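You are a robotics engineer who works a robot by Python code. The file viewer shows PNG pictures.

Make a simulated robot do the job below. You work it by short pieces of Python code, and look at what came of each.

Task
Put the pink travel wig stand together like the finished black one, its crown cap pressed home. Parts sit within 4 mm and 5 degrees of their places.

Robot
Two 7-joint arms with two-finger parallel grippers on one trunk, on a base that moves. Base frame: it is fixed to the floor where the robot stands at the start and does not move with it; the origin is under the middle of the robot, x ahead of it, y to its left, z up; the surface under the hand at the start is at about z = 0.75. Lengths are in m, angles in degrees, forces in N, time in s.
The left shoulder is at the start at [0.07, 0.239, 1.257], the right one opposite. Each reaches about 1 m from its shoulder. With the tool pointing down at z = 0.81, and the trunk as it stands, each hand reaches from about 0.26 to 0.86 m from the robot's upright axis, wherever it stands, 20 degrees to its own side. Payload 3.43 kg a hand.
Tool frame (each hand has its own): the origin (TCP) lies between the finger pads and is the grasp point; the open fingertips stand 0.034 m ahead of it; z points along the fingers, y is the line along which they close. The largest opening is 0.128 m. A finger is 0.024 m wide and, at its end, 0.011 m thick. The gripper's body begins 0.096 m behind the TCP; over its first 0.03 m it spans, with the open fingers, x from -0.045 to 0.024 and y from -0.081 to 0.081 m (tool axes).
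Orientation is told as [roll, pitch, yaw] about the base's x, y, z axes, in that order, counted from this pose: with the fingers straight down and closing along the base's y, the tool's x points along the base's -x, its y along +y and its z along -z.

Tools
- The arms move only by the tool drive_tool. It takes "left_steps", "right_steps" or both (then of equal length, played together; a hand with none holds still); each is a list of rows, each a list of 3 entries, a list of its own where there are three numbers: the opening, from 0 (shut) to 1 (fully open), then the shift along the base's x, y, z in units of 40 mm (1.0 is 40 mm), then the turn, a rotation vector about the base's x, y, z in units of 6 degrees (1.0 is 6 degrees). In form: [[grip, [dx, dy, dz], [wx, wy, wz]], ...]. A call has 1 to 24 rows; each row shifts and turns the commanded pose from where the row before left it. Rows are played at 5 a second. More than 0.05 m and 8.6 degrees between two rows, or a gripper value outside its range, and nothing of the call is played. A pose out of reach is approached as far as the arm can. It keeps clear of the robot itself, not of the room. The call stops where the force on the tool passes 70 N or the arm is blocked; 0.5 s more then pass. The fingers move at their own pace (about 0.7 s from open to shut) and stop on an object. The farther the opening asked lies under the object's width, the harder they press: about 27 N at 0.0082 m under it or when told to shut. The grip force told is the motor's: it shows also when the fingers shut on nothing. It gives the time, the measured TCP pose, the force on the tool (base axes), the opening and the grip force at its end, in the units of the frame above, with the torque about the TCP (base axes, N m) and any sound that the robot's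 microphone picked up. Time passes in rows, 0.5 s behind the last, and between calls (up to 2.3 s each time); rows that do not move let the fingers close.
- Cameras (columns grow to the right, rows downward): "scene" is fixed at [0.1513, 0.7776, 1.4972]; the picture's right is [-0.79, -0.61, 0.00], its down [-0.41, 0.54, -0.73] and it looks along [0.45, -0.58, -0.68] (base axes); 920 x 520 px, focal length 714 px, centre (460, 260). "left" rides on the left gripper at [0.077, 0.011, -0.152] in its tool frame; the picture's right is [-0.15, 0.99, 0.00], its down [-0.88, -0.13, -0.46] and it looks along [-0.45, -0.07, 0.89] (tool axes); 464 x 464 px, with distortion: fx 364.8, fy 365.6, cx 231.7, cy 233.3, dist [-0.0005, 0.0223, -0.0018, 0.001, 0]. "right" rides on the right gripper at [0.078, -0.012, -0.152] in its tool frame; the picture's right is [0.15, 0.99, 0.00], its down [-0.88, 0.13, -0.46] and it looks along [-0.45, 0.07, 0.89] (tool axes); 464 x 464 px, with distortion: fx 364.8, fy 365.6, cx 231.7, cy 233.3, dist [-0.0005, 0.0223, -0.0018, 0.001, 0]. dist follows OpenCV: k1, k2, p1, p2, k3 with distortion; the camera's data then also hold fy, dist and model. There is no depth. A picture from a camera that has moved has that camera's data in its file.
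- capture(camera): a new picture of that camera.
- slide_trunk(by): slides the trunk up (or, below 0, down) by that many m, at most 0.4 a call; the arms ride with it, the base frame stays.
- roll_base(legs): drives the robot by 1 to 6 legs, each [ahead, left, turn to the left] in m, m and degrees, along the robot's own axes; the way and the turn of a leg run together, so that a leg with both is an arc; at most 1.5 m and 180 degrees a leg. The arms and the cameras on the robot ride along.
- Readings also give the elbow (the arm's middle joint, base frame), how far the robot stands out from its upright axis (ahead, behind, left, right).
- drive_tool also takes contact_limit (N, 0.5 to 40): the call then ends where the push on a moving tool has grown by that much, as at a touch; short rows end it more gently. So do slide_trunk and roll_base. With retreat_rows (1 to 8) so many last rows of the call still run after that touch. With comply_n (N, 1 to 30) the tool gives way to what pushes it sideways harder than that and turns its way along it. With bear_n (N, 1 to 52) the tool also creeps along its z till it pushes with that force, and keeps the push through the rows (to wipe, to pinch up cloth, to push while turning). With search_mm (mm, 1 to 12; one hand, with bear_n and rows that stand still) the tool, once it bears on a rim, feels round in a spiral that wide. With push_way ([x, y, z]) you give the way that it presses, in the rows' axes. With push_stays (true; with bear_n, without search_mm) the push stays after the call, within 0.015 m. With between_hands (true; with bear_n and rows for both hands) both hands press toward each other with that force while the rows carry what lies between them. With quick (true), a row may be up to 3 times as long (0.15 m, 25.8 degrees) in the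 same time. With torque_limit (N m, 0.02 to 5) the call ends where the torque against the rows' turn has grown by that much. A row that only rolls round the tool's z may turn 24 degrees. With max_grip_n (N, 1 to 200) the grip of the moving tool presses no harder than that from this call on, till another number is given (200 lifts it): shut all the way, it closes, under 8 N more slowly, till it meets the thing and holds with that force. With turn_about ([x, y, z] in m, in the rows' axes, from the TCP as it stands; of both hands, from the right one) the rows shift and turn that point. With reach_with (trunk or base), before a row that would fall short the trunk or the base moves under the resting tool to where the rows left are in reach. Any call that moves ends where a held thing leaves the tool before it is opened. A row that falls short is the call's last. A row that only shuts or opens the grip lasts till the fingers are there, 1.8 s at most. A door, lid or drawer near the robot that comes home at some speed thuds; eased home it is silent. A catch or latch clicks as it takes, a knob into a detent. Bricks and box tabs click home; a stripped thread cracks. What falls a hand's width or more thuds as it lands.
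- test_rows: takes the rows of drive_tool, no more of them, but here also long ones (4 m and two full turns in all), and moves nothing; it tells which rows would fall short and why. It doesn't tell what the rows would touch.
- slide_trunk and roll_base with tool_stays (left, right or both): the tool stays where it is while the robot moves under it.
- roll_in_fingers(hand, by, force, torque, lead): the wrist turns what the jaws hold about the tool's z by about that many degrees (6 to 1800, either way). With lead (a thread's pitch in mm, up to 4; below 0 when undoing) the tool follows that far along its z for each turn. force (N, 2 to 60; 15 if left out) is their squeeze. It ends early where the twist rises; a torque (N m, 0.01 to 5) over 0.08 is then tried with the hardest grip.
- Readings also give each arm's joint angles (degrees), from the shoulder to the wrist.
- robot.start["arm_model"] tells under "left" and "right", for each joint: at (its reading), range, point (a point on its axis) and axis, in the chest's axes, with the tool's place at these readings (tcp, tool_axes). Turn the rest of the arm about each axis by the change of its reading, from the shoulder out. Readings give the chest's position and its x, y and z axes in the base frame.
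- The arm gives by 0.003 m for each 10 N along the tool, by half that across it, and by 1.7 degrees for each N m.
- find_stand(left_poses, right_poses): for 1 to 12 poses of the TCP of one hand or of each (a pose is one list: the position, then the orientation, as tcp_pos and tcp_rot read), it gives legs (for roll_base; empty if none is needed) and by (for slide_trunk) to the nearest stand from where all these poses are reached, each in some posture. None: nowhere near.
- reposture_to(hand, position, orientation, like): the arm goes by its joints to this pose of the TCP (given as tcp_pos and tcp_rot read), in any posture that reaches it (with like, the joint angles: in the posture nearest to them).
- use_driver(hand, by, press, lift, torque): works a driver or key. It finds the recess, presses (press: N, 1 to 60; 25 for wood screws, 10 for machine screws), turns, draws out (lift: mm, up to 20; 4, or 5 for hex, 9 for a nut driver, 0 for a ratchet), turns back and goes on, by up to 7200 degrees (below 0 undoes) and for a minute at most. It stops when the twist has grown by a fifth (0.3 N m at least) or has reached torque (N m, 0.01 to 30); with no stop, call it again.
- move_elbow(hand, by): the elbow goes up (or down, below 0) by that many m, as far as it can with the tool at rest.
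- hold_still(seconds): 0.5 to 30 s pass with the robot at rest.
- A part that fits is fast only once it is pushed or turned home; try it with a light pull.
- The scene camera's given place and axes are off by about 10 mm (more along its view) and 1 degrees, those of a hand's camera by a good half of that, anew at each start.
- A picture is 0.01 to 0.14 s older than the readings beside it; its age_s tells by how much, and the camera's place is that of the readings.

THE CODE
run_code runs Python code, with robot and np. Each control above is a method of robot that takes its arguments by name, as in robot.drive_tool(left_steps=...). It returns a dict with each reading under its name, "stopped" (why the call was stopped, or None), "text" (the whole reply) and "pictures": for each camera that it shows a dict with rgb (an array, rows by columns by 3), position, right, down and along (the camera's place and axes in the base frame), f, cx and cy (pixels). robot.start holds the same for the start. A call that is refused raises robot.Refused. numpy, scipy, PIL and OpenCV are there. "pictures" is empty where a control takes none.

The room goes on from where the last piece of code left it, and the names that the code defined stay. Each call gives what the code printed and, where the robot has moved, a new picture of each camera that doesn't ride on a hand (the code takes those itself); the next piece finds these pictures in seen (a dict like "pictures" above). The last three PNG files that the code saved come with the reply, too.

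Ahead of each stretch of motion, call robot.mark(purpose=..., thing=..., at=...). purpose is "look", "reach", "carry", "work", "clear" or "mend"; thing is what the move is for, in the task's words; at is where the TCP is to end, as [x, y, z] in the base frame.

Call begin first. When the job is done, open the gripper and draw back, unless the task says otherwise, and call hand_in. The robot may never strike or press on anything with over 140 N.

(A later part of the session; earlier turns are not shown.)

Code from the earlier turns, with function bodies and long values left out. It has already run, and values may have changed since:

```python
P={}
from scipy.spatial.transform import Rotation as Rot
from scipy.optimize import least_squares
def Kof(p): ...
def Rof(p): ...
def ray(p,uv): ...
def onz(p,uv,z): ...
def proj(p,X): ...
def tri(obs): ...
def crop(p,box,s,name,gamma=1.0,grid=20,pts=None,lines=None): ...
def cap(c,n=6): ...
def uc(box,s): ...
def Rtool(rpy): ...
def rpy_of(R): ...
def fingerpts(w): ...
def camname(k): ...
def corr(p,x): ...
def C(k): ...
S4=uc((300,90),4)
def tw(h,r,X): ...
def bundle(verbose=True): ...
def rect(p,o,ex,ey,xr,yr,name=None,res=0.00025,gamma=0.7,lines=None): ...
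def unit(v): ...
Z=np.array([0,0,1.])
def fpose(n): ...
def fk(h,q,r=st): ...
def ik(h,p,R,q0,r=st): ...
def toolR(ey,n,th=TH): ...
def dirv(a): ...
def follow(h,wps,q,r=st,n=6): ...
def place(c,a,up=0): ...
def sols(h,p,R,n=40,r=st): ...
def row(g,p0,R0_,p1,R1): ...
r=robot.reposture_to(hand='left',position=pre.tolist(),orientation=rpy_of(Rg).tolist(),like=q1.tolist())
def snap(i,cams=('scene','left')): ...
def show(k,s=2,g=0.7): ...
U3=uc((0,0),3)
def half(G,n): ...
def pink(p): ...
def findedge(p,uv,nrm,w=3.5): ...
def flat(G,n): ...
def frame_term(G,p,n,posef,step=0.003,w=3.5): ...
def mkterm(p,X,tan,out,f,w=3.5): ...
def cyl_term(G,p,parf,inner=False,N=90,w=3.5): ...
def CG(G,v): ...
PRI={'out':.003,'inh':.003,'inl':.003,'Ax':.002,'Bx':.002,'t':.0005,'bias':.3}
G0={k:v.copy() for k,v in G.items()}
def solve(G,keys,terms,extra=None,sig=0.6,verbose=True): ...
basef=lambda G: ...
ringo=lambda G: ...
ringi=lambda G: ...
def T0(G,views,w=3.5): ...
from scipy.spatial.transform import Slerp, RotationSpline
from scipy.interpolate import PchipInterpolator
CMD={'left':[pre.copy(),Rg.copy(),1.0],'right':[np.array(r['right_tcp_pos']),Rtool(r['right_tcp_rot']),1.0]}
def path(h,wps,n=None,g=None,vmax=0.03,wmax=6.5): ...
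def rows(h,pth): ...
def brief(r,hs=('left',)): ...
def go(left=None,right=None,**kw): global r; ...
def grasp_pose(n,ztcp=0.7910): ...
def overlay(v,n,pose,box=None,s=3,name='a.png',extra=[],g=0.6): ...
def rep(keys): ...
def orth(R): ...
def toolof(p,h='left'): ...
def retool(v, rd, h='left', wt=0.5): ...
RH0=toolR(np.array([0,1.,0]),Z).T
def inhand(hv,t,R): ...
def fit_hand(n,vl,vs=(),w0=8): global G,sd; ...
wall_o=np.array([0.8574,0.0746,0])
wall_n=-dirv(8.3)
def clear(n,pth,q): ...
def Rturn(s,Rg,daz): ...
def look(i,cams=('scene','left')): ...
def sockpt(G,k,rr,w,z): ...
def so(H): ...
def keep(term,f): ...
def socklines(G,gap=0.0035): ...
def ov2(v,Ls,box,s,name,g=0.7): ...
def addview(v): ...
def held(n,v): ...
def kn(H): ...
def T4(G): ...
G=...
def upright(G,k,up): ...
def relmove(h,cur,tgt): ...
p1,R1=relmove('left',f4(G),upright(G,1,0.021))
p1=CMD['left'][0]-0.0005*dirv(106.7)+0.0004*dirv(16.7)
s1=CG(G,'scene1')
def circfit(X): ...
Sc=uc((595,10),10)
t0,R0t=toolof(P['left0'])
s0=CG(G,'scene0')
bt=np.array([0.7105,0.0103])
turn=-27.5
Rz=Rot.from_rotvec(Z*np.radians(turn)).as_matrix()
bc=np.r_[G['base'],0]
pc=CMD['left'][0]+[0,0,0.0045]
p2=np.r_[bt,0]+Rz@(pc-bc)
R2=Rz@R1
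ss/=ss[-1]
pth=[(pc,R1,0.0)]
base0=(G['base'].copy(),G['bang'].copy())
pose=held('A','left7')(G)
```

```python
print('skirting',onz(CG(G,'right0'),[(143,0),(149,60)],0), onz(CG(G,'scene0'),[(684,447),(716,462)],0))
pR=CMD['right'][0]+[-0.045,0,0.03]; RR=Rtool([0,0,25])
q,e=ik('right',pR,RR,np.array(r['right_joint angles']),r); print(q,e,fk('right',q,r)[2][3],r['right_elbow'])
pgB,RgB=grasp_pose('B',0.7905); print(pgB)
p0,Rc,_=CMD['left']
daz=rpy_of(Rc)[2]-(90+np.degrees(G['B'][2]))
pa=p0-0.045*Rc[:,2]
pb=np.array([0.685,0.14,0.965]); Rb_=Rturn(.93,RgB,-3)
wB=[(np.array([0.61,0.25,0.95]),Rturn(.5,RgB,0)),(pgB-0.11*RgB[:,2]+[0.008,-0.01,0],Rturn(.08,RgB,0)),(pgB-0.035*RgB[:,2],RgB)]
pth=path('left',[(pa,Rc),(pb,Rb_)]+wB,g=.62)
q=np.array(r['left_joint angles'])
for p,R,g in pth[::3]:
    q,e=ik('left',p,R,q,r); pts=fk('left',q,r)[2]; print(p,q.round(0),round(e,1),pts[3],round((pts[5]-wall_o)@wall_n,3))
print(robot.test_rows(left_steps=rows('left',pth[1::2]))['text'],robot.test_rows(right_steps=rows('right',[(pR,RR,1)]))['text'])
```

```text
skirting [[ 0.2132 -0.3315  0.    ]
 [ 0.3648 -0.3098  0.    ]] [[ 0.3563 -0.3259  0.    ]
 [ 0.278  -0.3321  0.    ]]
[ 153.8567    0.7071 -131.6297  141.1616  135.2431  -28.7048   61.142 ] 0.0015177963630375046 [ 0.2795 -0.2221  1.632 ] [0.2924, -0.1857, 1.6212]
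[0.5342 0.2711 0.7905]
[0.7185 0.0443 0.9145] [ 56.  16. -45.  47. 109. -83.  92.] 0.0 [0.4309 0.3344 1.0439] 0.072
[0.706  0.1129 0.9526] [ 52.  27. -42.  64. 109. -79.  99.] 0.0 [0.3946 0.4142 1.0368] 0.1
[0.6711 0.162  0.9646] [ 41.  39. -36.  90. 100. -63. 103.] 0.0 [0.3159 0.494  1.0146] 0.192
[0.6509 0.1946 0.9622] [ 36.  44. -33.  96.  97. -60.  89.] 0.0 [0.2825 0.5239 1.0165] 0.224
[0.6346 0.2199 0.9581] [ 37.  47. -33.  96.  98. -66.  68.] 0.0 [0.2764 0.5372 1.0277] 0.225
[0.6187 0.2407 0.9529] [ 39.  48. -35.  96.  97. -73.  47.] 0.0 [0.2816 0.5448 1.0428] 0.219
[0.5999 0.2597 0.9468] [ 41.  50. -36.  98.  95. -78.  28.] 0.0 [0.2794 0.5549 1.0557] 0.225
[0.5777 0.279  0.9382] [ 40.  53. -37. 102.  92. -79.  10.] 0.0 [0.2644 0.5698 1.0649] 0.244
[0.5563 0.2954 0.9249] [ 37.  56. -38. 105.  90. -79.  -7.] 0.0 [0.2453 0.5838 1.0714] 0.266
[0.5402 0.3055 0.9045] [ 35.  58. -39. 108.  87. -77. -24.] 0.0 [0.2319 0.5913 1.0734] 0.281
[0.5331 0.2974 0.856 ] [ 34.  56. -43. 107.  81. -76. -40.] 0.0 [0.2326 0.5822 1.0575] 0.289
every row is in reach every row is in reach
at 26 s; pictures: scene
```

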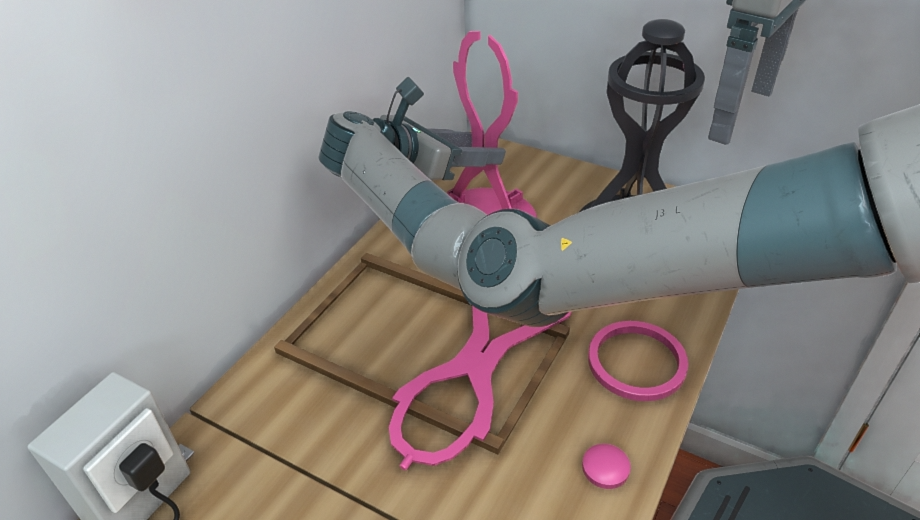

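```python
pR=CMD['right'][0]+[-0.045,0.008,0.02]
robot.mark(purpose='clear',thing='open-topped pink frame',at=pb.tolist())
pl=[(p0,Rc,.62)]*2+path('left',[(pa,Rc),(pb,Rb_)],n=9,g=.62)
go(pl,path('right',[(pR,RR)],n=11))
look(8)
pose=upright(G,1,0)
overlay('left8','A',pose,None,3,'a.png',socklines(G)); overlay('scene8','A',pose,(400,10,585,265),5,'b.png',socklines(G),g=0.9)
```

```text
t 29.4 stopped None
left [0.6852, 0.1406, 0.9649] [-22.0, 59.5, 70.5] F [0.4, 0.3, -0.4] T [-0.03, -0.03, 0.01] w 0.0791 0.2 q [47.1, 35.8, -41.3, 81.5, 106.2, -68.2, 104.8] el [0.3529, 0.476, 1.029] | cmd [0.685 0.14  0.965] [-22.5  59.7  70. ]
right [0.3119, -0.0368, 1.1023] [-0.1, 0.1, 25.0] F [0.3, -0.3, -0.3] T [0.01, -0.01, 0.02] w 0.1282 0.1 q [147.3, 4.1, -125.9, 141.9, 122.9, -34.4, 75.4] el [0.32, -0.2443, 1.6094] | cmd [ 0.3147 -0.0341  1.1019] [ 0.  0. 25.]
>> left joints allow a turn about the tool's z of: [270.0, -70.0]
>> right joints allow a turn about the tool's z of: [140.0, -270.0]
pic pose [0.6857 0.1397 0.9635] [-21.95    59.5471  70.6131]
at 29 s; pictures: scene, a.png, b.png
```

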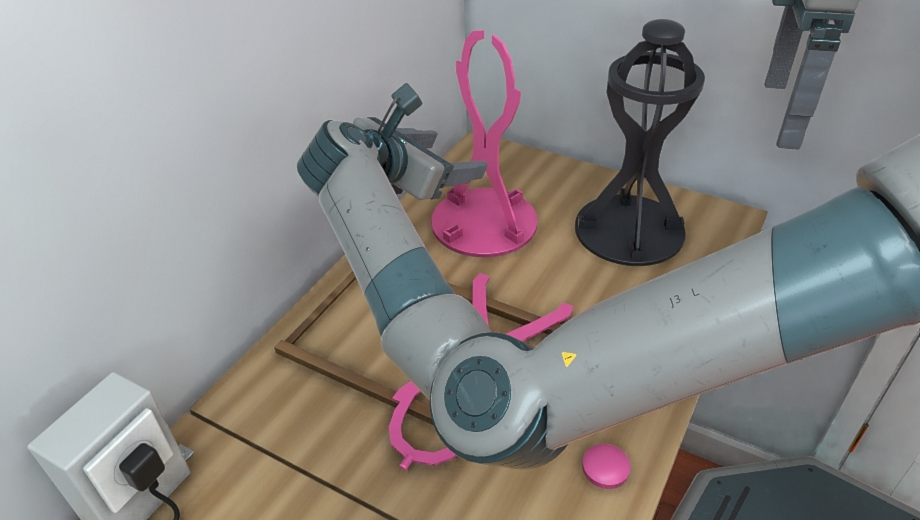

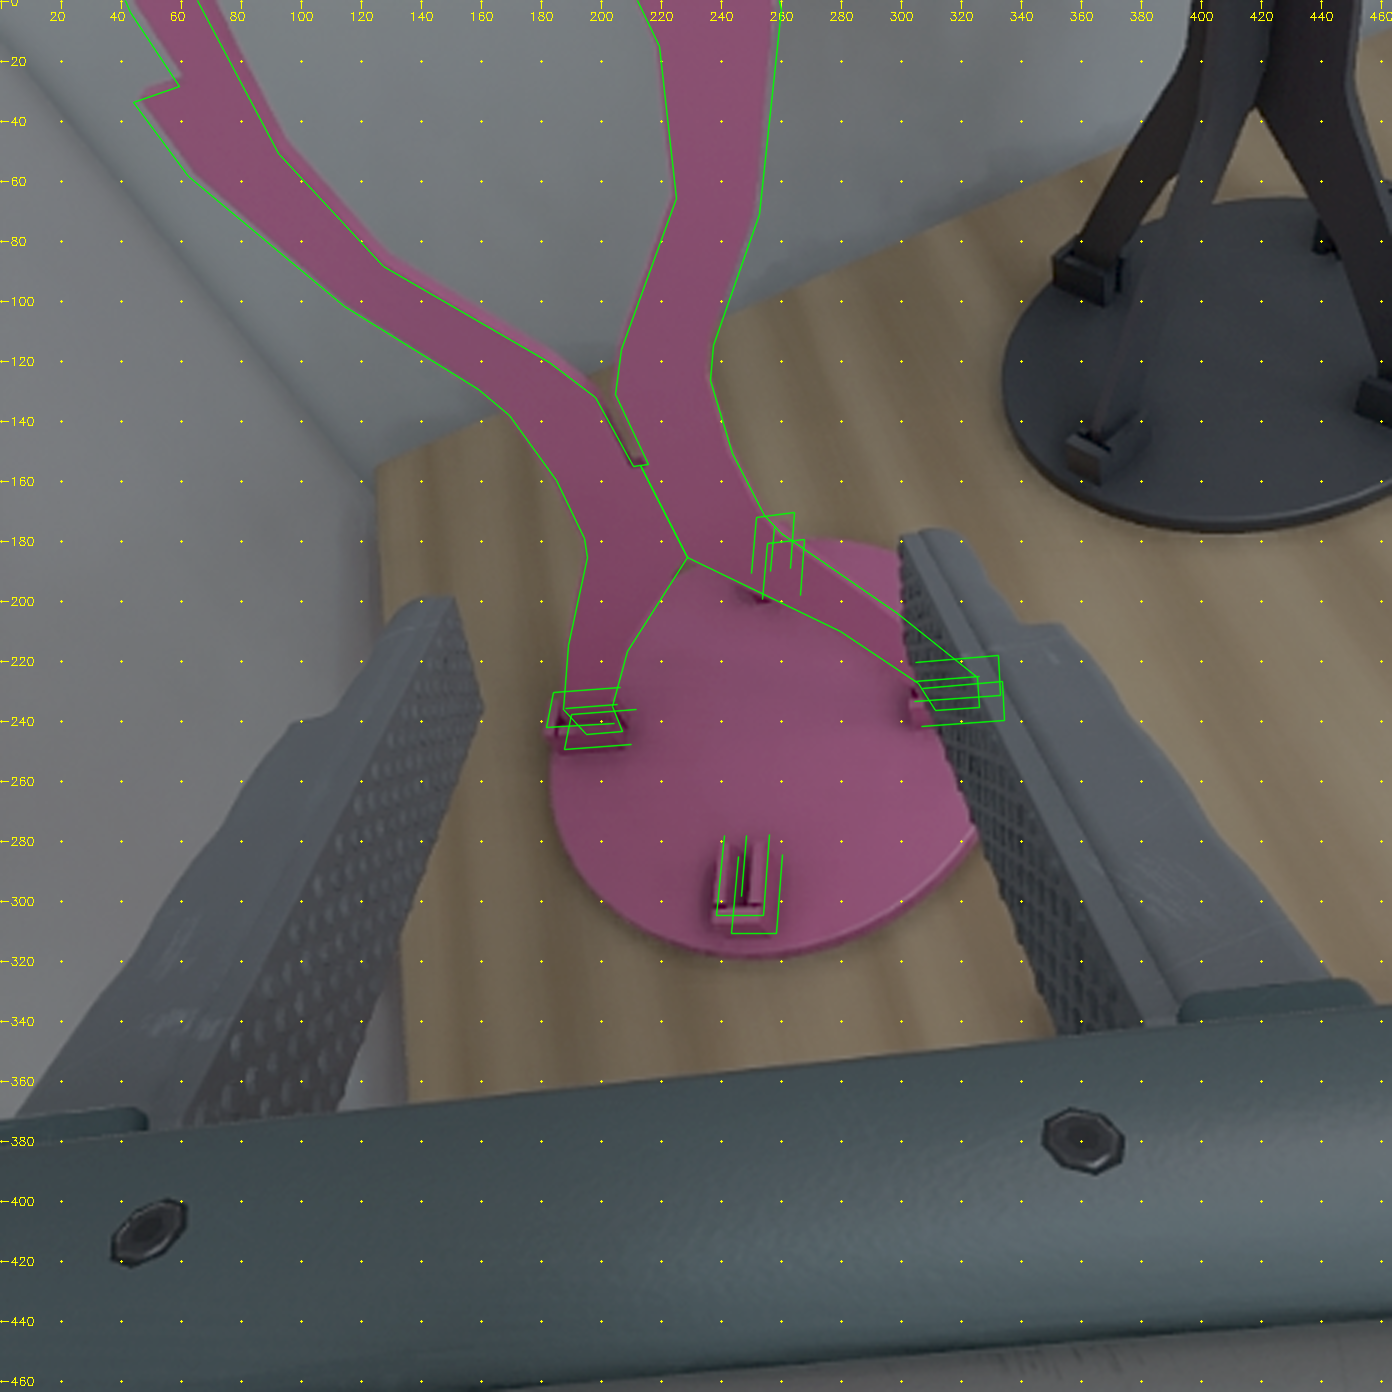

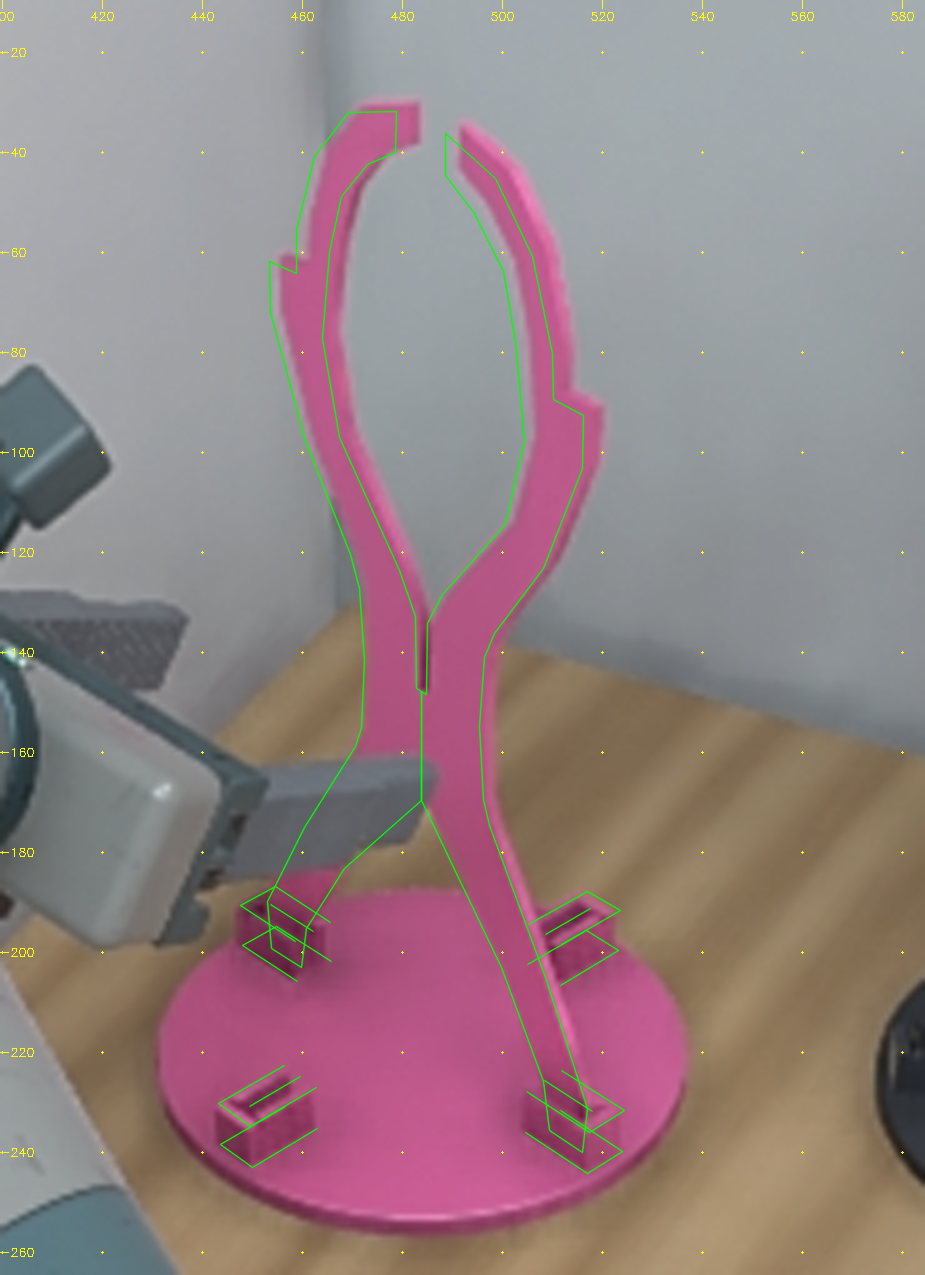

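```python
pth=path('left',wB,n=24,vmax=0.025,wmax=7.5); m=max(np.linalg.norm(x[2])*6 for x in rows('left',pth)); print(m)
if m>8.55:
    wB=[(np.array([0.61,0.25,0.95]),Rturn(.55,RgB,0)),(pgB-0.11*RgB[:,2]+[0.012,-0.012,0],Rturn(.17,RgB,0)),(pgB-0.04*RgB[:,2],RgB)]
    pth=path('left',wB,n=24,vmax=0.025,wmax=7.5); m=max(np.linalg.norm(x[2])*6 for x in rows('left',pth)); print(m)
assert m<8.55
robot.mark(purpose='reach',thing='pink frame with the peg',at=pgB.tolist())
go(pth)
look(9)
overlay('left9','B',flat(G,'B'))
```

```text
8.704166663714082
7.763417699821316
t 34.9 stopped None
left [0.5323, 0.2882, 0.8267] [-0.1, -25.0, -81.2] F [0.0, -0.2, 0.0] T [-0.03, 0.0, -0.03] w 0.0791 0.2 q [32.4, 54.3, -44.3, 106.7, 77.4, -74.7, -44.7] el [0.2334, 0.5766, 1.0428] | cmd [0.5318 0.2878 0.8268] [ -0.  -25.  -81.6]
>> left joints allow a turn about the tool's z of: [130.0, -220.0]
pic pose [0.5302 0.2861 0.827 ] [ -0.2037 -25.0441 -81.3172]
at 35 s; pictures: scene, a.png
```

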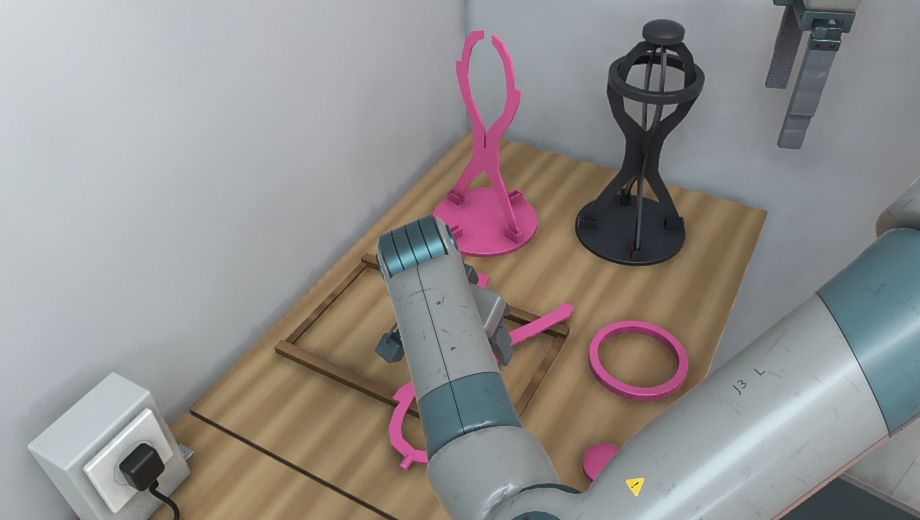

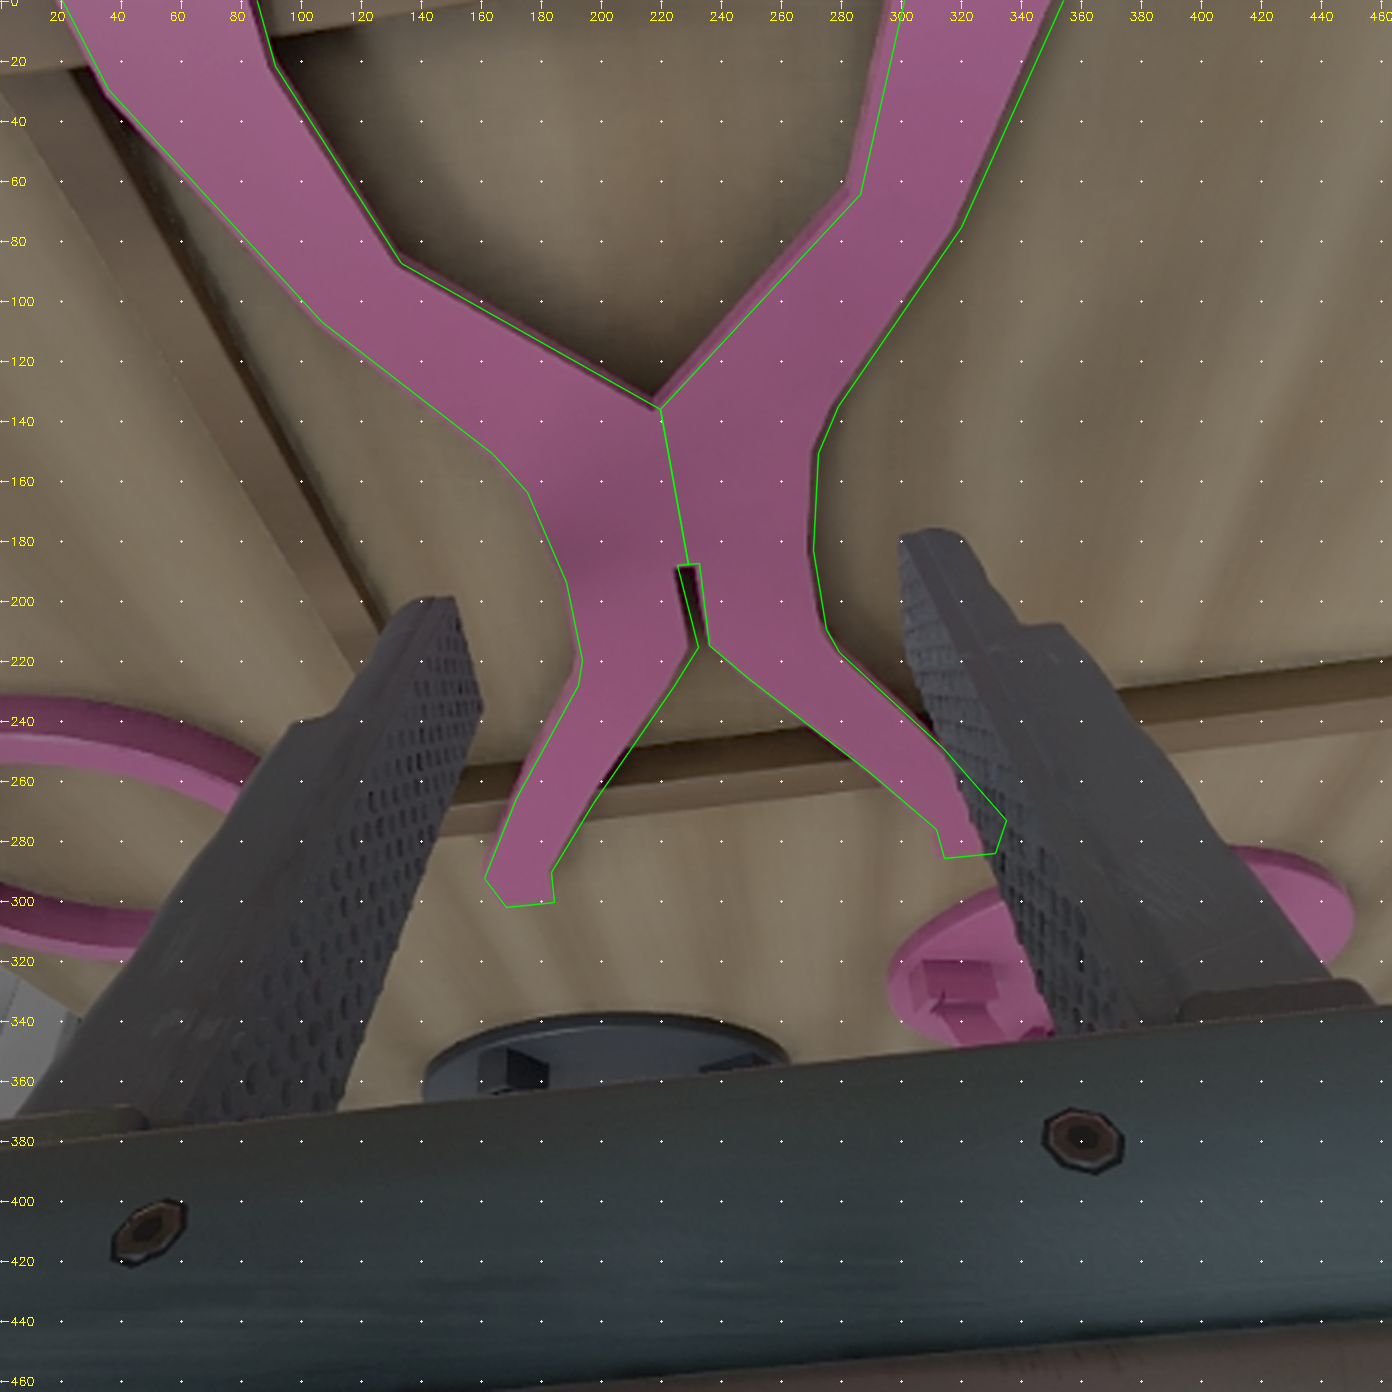

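```python
robot.mark(purpose='reach',thing='pink frame with the peg',at=pgB.tolist())
go(path('left',[(pgB,RgB)],n=5),contact_limit=6)
if not r['stopped']: go([(pgB,RgB,0.0)]*3)
look(10)
G['Bx'][8]=0.0023; G0['Bx']=G['Bx'].copy()
print(fit_hand('B','left10'))
overlay('left10','B',held('B','left10')(G))
# standing frame and base
G['sA']=np.zeros(6); G0['sA']=np.zeros(6); PRI['sA']=np.array([.03,.005,.003,.001,.0007,.001])
def standing(n,k):
    def f(G):
        o,R=upright(G,k,0); x=G['s'+n]; return o+R@x[3:],R@Rot.from_rotvec(x[:3]).as_matrix()
    return f
G['sA'][0]=-0.018
def T8(G,w=3.5):
    T=[(v,frame_term(G,CG(G,v),'A',standing('A',1),w=w)) for v in('scene9','left8')]
    T+=[(v,cyl_term(G,CG(G,v),basef,N=160,w=w)) for v in('scene8','left8','left9')]
    return T+[('left9',frame_term(G,CG(G,'left9'),'B',lambda G:flat(G,'B'),w=w))]
for it in range(3): G,sd=solve(G,['sA','base','bang','dleft8','dleft9'],T8(G,5 if it==0 else 3.5),verbose=it==2)
rep(['sA','base','bang','dleft8','dleft9']); print(np.degrees(G['bang']))
ov2('scene8',socklines(G),(425,175,545,260),12,'b.png',.9); ov2('left8',socklines(G),(175,220,330,325),9,'c.png',.7)
```

```text
t 37.0 stopped None
left [0.534, 0.2695, 0.7908] [-0.2, -25.0, -81.2] F [0.9, -0.5, 0.2] T [0.01, -0.03, 0.01] w 0.0791 0.1 q [31.0, 51.0, -46.1, 103.8, 74.0, -72.4, -45.3] el [0.2343, 0.5593, 1.0239] | cmd [0.5342 0.2711 0.7905] [ -0.  -25.  -81.6]
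>> left joints allow a turn about the tool's z of: [130.0, -240.0]
t 38.0 stopped None
left [0.5336, 0.2695, 0.7908] [-0.2, -25.2, -81.5] F [0.3, 0.6, 0.2] T [0.02, -0.03, -0.03] w 0.0532 26.6 q [30.9, 51.0, -46.1, 103.9, 73.9, -72.3, -45.3] el [0.2401, 0.5598, 1.0231] | cmd [0.5342 0.2711 0.7905] [ -0.  -25.  -81.6]
>> left joints allow a turn about the tool's z of: [130.0, -240.0]
pic pose [0.5332 0.2694 0.7898] [ -0.2367 -25.142  -81.2567]
[('left10', 196, 0.6)]
in hand deg [ 0.0511 -0.2722 -0.1984] mm [ 1.546  -0.178  27.1492] sd [0.0501 0.17   0.0463]
(array([0.5549, 0.1209, 0.7654]), array([[ 0.9894, -0.1449, -0.0016],
       [ 0.1449,  0.9894,  0.0019],
       [ 0.0013, -0.0021,  1.    ]]))
[('scene9', 320, 0.41), ('left8', 190, 0.37), ('scene8', 132, 0.18), ('left8', 80, 0.25), ('left9', 93, 0.61), ('left9', 275, 0.5)]
sA [-23.5  -0.2   4.8   0.4  -1.   -1.1] [1.6 5.  1.2 0.3 0.3 0.4]
base [711.7  11.4] [0.1 0.2]
bang [-195.4] [5.5]
dleft8 [ 2.5  0.3 -1.4  0.4 -0.5 -0.8] [1.2 1.3 1.4 0.5 0.5 0.3]
dleft9 [-3.  -1.6  1.2  1.4 -0.2 -1.5] [0.6 0.7 0.7 0.2 0.1 0.2]
[-11.198]
at 38 s; pictures: scene, a.png, b.png, c.png
```

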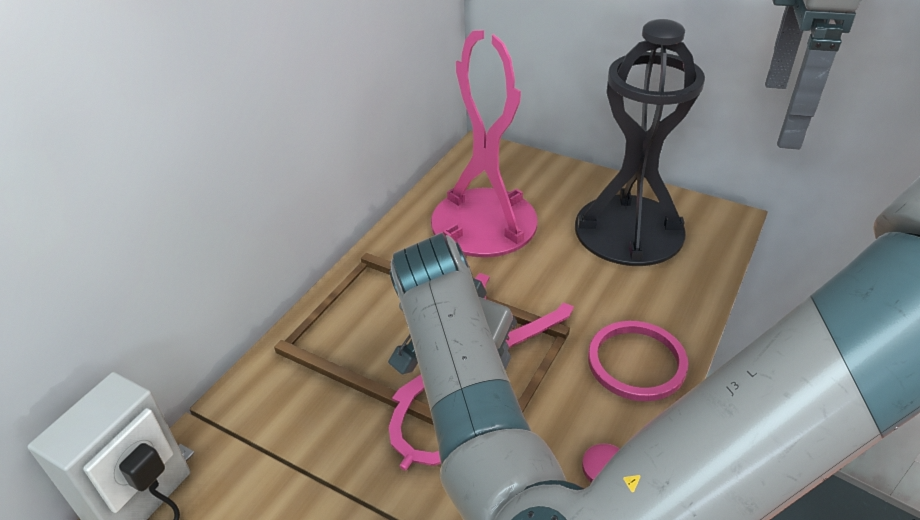

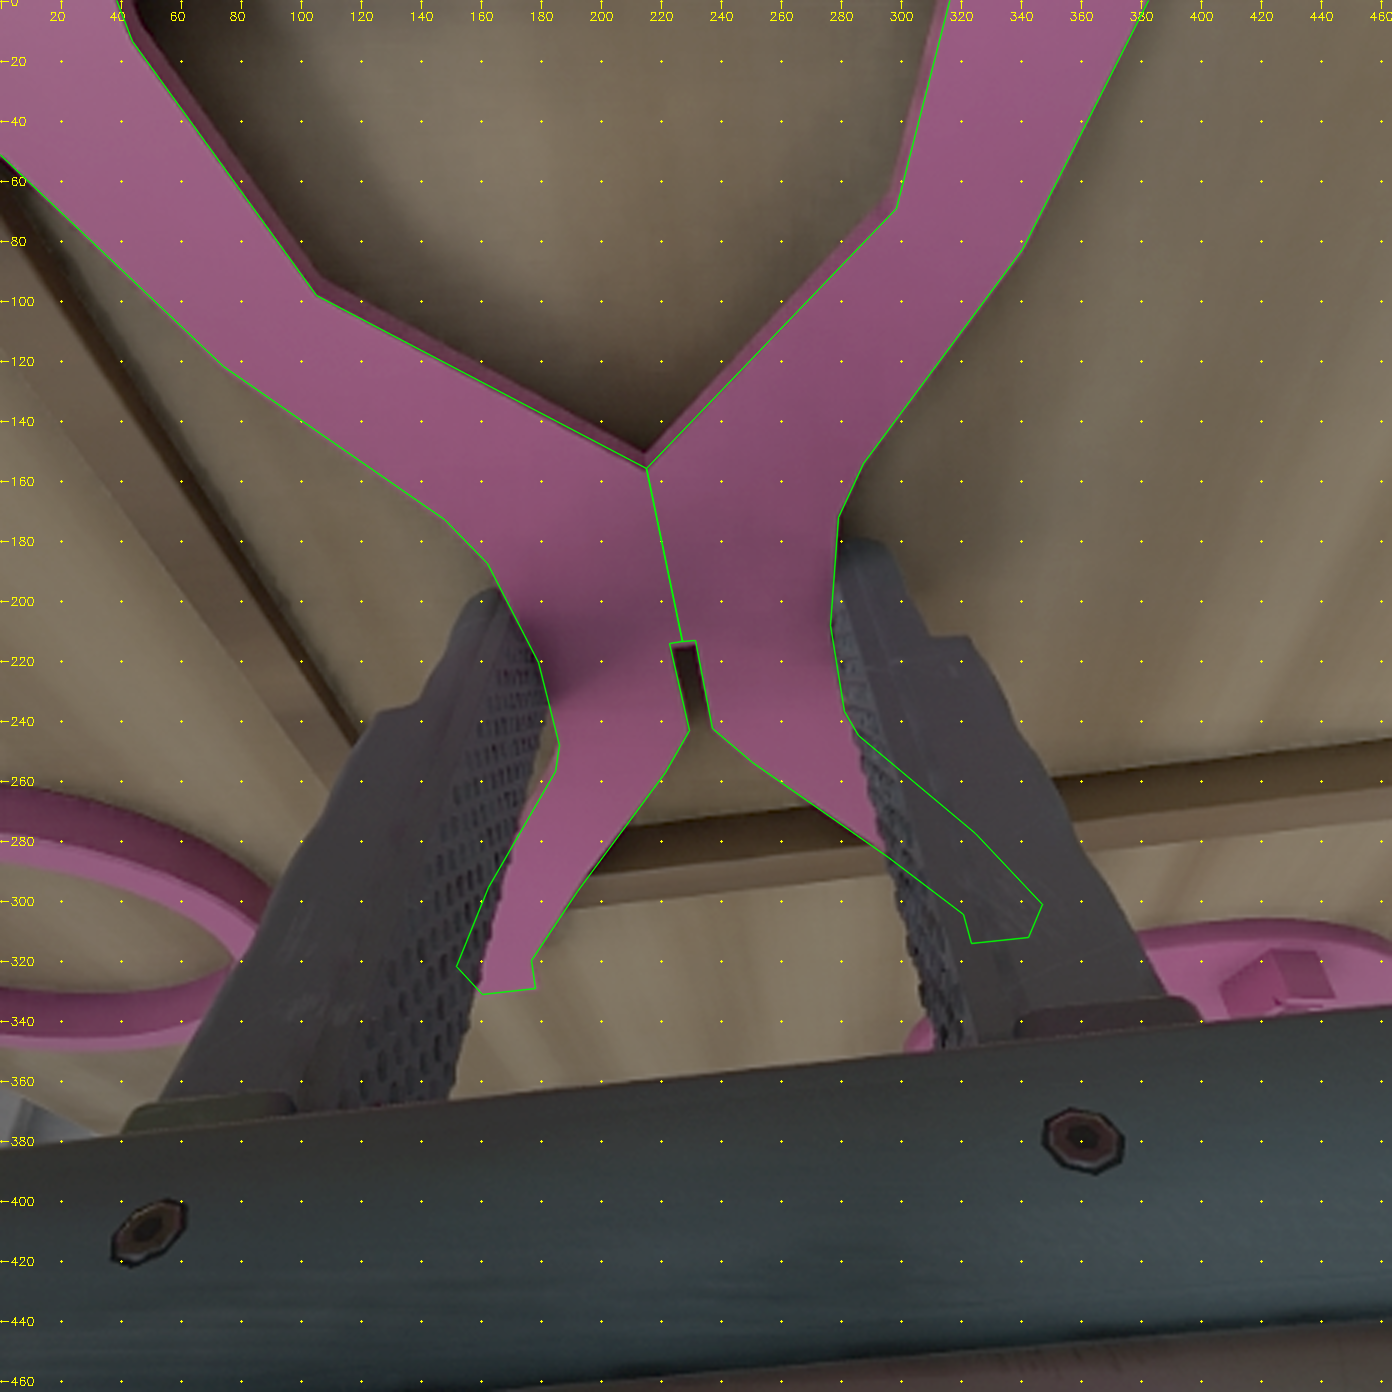

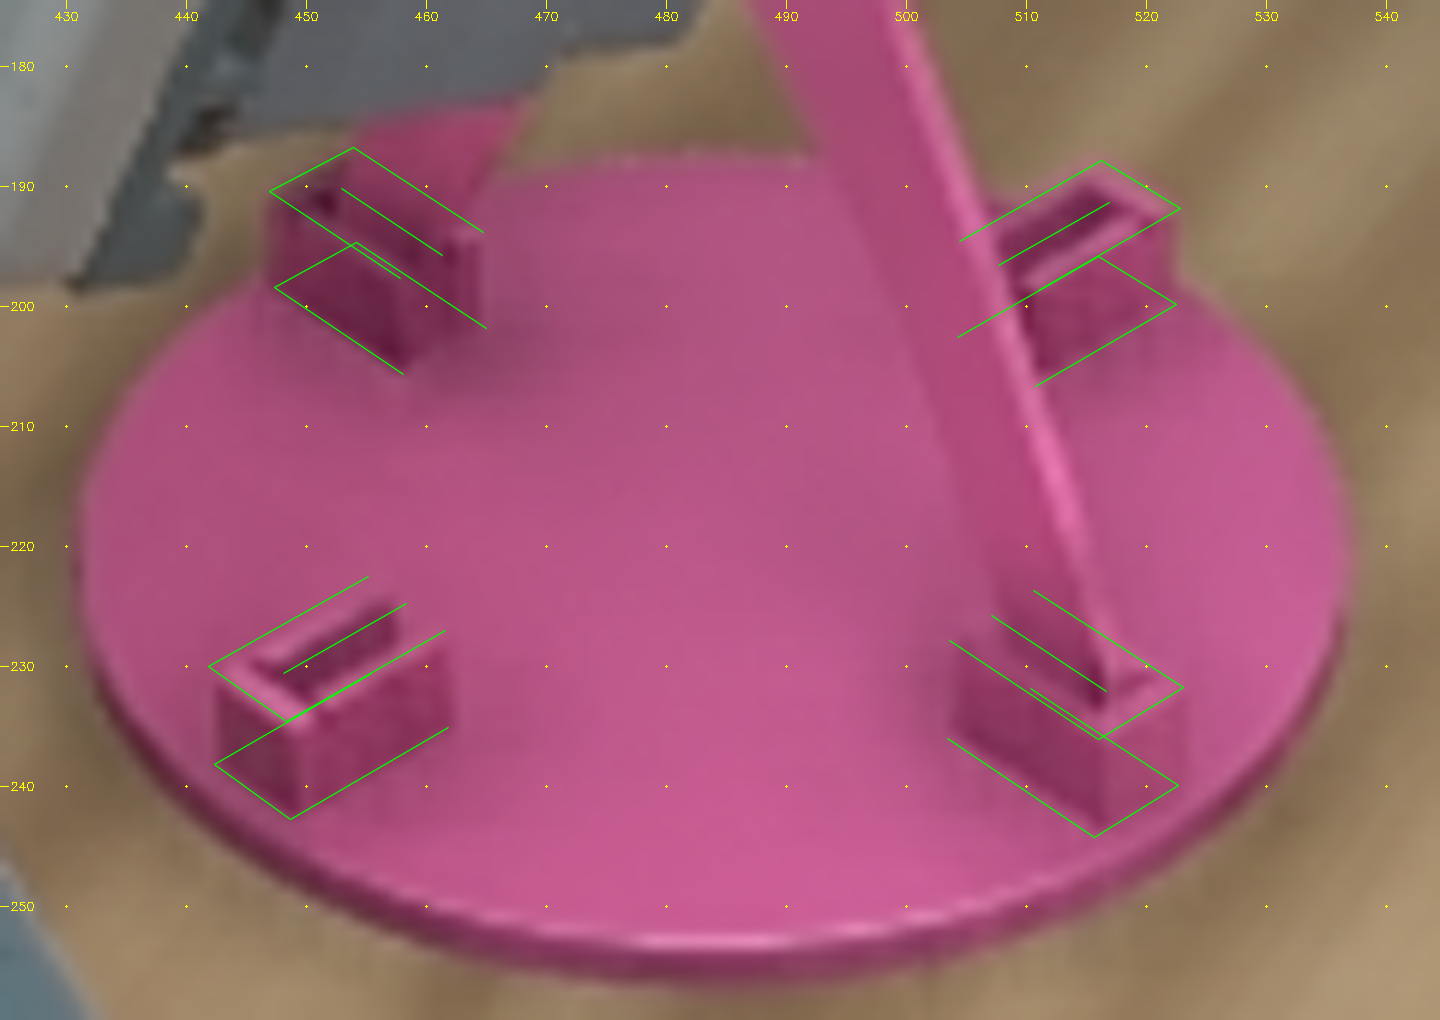

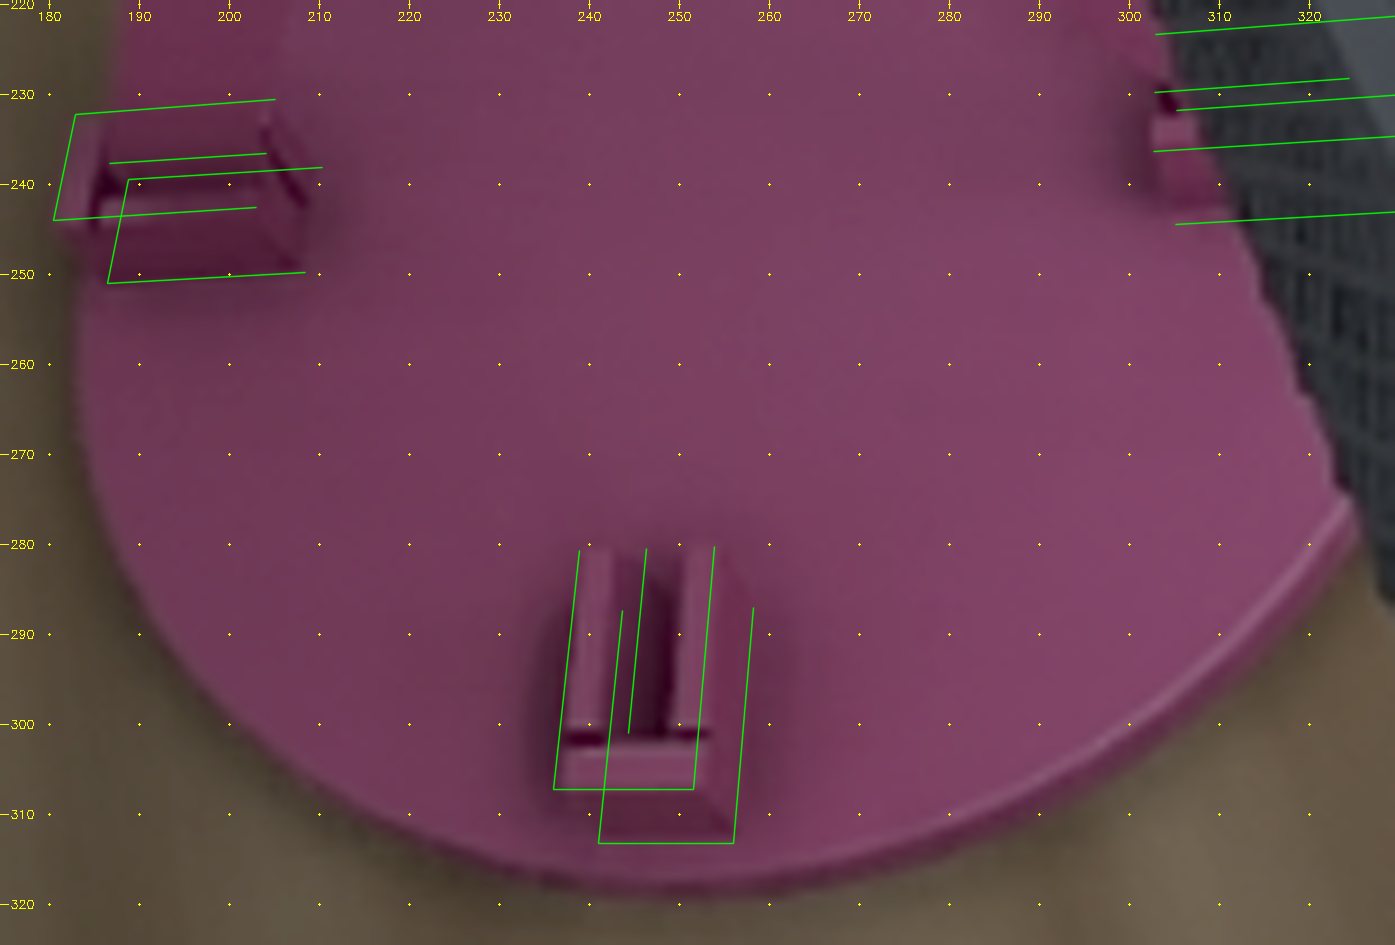

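```python
Sd=uc((425,175),12); Ld=uc((175,220),9)
SO=[('scene8',1,1,1,0,Sd(302,818)),('scene8',1,1,-1,0,Sd(216,765)),('scene8',1,0,1,0,Sd(455,727)),('scene8',2,1,-1,0,Sd(1106,832)),('scene8',2,0,-1,0,Sd(953,732)),('scene8',0,0,1,0,Sd(403,372)),('scene8',0,1,1,0,Sd(268,290)),('scene8',3,1,-1,0,Sd(1174,298)),
('left8',1,0,-1,1,Ld(580,550)),('left8',1,0,1,1,Ld(720,547)),('left8',1,1,-1,1,Ld(560,788)),('left8',1,1,1,1,Ld(702,787)),('left8',2,0,-1,1,Ld(1152,148)),('left8',0,1,1,1,Ld(56,224))]
for it in range(2): G,sd=solve(G,['sA','base','bang','dleft8','dleft9'],T8(G),so,verbose=False)
rep(['sA','base','bang']); print(np.degrees(G['bang']))
from scipy.spatial import cKDTree
def dense(n):
    V=half(G,n); X=np.concatenate([np.linspace(V[i],V[i+1],max(2,int(np.linalg.norm(V[i+1]-V[i])/.003))) for i in range(len(V)-1)]); X=np.r_[X,X*[-1,1]]; return np.c_[X,0*X[:,0]]
o,R=standing('A',1)(G); treeA=cKDTree(o+dense('A')@R.T)
def tool_for(n,pose):
    hv=G['h'+n]; R=pose[1]@(RH0@Rot.from_rotvec(hv[:3]).as_matrix()).T; return pose[0]+0.14*pose[1][:,1]-R@hv[3:],R
aB=np.degrees(G['bang'][0])+180; nB=dirv(aB); lat=dirv(aB-90)
pT,RT=tool_for('B',upright(G,2,0.25)); print(pT,rpy_of(RT))
sl=Slerp([0,1],Rot.from_matrix([RgB,RT]))
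wps=[(pgB+[0,0,.04],RgB),(np.array([.55,.25,.95]),sl(.22).as_matrix()),(np.array([.60,.16,1.13]),sl(.68).as_matrix()),(pT+0.055*nB+0.025*lat+[0,0,.035],sl(.97).as_matrix()),(pT-0.004*lat,RT)]
pth=path('left',wps,n=24,vmax=0.03,wmax=7.5); print(max(np.linalg.norm(x[2])*6 for x in rows('left',pth)),max(np.linalg.norm(x[1])*40 for x in rows('left',pth)))
clear('B',pth[1::2],np.array(r['left_joint angles']))
def dA(p,R): o,Rf=inhand(G['hB'],p,R); return round(treeA.query(o+dense('B')@Rf.T)[0].min(),3)
print([float(dA(p,R)) for p,R,g in pth])
print(robot.test_rows(left_steps=rows('left',pth[1::2]+[(pT-[0,0,d],RT,0) for d in (.08,.16,.25)]))['text'])
```

```text
sA [-23.5  -7.7   4.8   0.4  -1.1  -1. ] [1.6 2.7 1.2 0.2 0.3 0.4]
base [711.7  11.2] [0.1 0.1]
bang [-185.8] [2.3]
[-10.648]
[0.6869 0.0156 1.1587] [  0.4684  64.9477 170.0485]
8.597957702121406 29.46403622099297
[0.5342 0.2711 0.8191] wall 0.214 cam 0.280 wrist 0.291 zmin 0.794 fore 0.239 black 0.233/0.392 [ 33.  52. -45. 106.  76. -75. -44.] 0.0 [0.24 0.56 1.03]
[0.5375 0.2669 0.8765] wall 0.213 cam 0.274 wrist 0.298 zmin 0.837 fore 0.231 black 0.236/0.388 [ 38.  53. -45. 112.  75. -80. -42.] 0.0 [0.26 0.57 1.05]
[0.5467 0.2546 0.9324] wall 0.189 cam 0.266 wrist 0.317 zmin 0.860 fore 0.220 black 0.242/0.377 [ 46.  52. -48. 119.  69. -88. -45.] 0.0 [0.29 0.56 1.07]
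[0.5562 0.2406 0.9818] wall 0.172 cam 0.264 wrist 0.340 zmin 0.878 fore 0.213 black 0.226/0.364 [ 53.  49. -51. 125.  63. -95. -49.] 0.0 [0.32 0.55 1.09]
[0.5673 0.2229 1.0292] wall 0.161 cam 0.266 wrist 0.360 zmin 0.901 fore 0.206 black 0.211/0.348 [  60.   46.  -53.  128.   59. -100.  -55.] 0.0 [0.35 0.53 1.12]
[0.5796 0.2013 1.073 ] wall 0.154 cam 0.270 wrist 0.377 zmin 0.927 fore 0.202 black 0.197/0.326 [  66.   43.  -56.  130.   56. -104.  -61.] 0.0 [0.38 0.51 1.14]
[0.5925 0.1761 1.1112] wall 0.151 cam 0.278 wrist 0.393 zmin 0.953 fore 0.206 black 0.185/0.299 [  72.   39.  -60.  132.   51. -106.  -69.] 0.0 [0.41 0.49 1.16]
[0.6051 0.1461 1.1432] wall 0.160 cam 0.292 wrist 0.410 zmin 0.977 fore 0.218 black 0.176/0.270 [  77.   36.  -65.  133.   44. -105.  -78.] 0.0 [0.43 0.47 1.19]
[0.6168 0.1033 1.1742] wall 0.175 cam 0.312 wrist 0.424 zmin 1.011 fore 0.230 black 0.166/0.232 [  81.   33.  -70.  133.   37. -102.  -88.] 0.0 [0.44 0.44 1.21]
[0.6323 0.0595 1.1928] wall 0.176 cam 0.322 wrist 0.425 zmin 1.037 fore 0.240 black 0.162/0.196 [ 84.  29. -75. 131.  31. -98. -96.] 0.0 [0.46 0.42 1.23]
[0.6632 0.0261 1.179 ] wall 0.153 cam 0.302 wrist 0.401 zmin 1.028 fore 0.243 black 0.178/0.172 [ 84.  26. -79. 124.  26. -93. -99.] 0.0 [0.47 0.4  1.22]
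[0.6861 0.0117 1.1587] wall 0.129 cam 0.283 wrist 0.381 zmin 1.009 fore 0.243 black 0.196/0.162 [  82.   24.  -81.  120.   23.  -89. -100.] 0.0 [0.47 0.38 1.21]
[0.108, 0.11, 0.113, 0.113, 0.113, 0.115, 0.108, 0.098, 0.089, 0.08, 0.071, 0.062, 0.055, 0.05, 0.044, 0.039, 0.036, 0.032, 0.033, 0.031, 0.029, 0.023, 0.019, 0.02]
every row is in reach
at 38 s; pictures: scene
```

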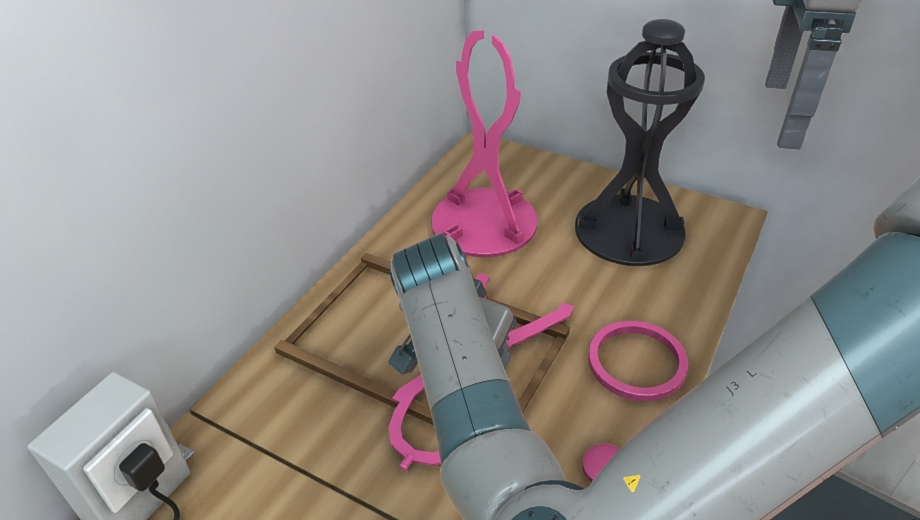

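```python
pth=path('left',wps,n=24,vmax=0.033,wmax=7); m=max(np.linalg.norm(x[2])*6 for x in rows('left',pth)); print(m,min(dA(p,R) for p,R,g in pth))
assert m<8.55
robot.mark(purpose='carry',thing='pink frame with the peg',at=(pT-[0,0,.25]).tolist())
go(pth)
look(11)
def outl(n,pose):
    o,R=pose; V=half(G,n); return [o+np.c_[V[:,0]*sg,V[:,1],0*V[:,0]]@R.T for sg in(1,-1)]
pose=held('B','left11')(G); print(pose,upright(G,2,.25))
overlay('left11','B',pose,None,3,'a.png',socklines(G)+outl('A',standing('A',1)(G))); overlay('scene11','B',pose,(400,0,585,265),5,'b.png',g=0.9)
```

```text
8.87983067466705 0.019
Traceback (most recent call last):
  File "code30", line 3, in <module>
    assert m<8.55
           ^^^^^^
AssertionError
at 38 s; pictures: none, as the robot has not moved
```

```python
def path(h,wps,n=None,g=None,vmax=0.03,wmax=6.5):
    p0,R0_,g0=CMD[h]; ps=np.array([p0]+[w[0] for w in wps]); Rs=Rot.from_matrix([R0_]+[w[1] for w in wps])
    cost=lambda ps,Rs:np.maximum(np.linalg.norm(np.diff(ps,axis=0),axis=1)/vmax,np.degrees((Rs[1:]*Rs[:-1].inv()).magnitude())/wmax)+1e-9
    T=np.r_[0,np.cumsum(cost(ps,Rs))]; fp_=PchipInterpolator(T,ps); fr=(Slerp(T,Rs) if len(wps)<2 else RotationSpline(T,Rs))
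    u=np.linspace(0,T[-1],400); L_=np.r_[0,np.cumsum(cost(fp_(u),fr(u)))]; n=n or int(np.ceil(L_[-1]))+2
    v=np.minimum(1,np.minimum(np.arange(n)+1,n-np.arange(n))/3); s=np.clip(np.interp(np.cumsum(v)/v.sum()*L_[-1],L_,u),0,T[-1])
    pp=fp_(s); RR=fr(s).as_matrix(); g=g0 if g is None else g
    return [(pp[i],RR[i],g) for i in range(n)]
pth=path('left',wps,n=24,vmax=0.03,wmax=7); m=max(np.linalg.norm(x[2])*6 for x in rows('left',pth)); print(m,min(dA(p,R) for p,R,g in pth))
assert m<8.55
robot.mark(purpose='carry',thing='pink frame with the peg',at=(pT-[0,0,.25]).tolist())
go(pth)
look(11)
def outl(n,pose):
    o,R=pose; V=half(G,n); return [o+np.c_[V[:,0]*sg,V[:,1],0*V[:,0]]@R.T for sg in(1,-1)]
pose=held('B','left11')(G); print(pose,upright(G,2,.25))
overlay('left11','B',pose,None,3,'a.png',socklines(G)+outl('A',standing('A',1)(G))); overlay('scene11','B',pose,(400,0,585,265),5,'b.png',g=0.9)
```

```text
7.209150830805591 0.019
t 43.6 stopped None
left [0.6847, 0.0115, 1.1584] [1.4, 64.9, 170.9] F [0.7, 0.1, 0.2] T [-0.01, 0.0, -0.03] w 0.0532 27.2 q [85.4, 24.3, -83.6, 120.4, 23.8, -88.3, -96.9] el [0.4743, 0.3846, 1.2256] | cmd [0.6861 0.0117 1.1587] [  0.5  64.9 170. ]
>> left joints allow a turn about the tool's z of: [140.0, -200.0]
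pic pose [0.6862 0.0117 1.158 ] [  1.4297  64.8624 170.8543]
(array([0.71  , 0.0062, 1.0081]), array([[-0.1853,  0.0023, -0.9827],
       [-0.9827,  0.0067,  0.1853],
       [ 0.007 ,  1.    ,  0.001 ]])) (array([0.7117, 0.0112, 1.0086]), array([[-0.1848,  0.    , -0.9828],
       [-0.9828,  0.    ,  0.1848],
       [ 0.    ,  1.    ,  0.    ]]))
at 44 s; pictures: scene, a.png, b.png
```

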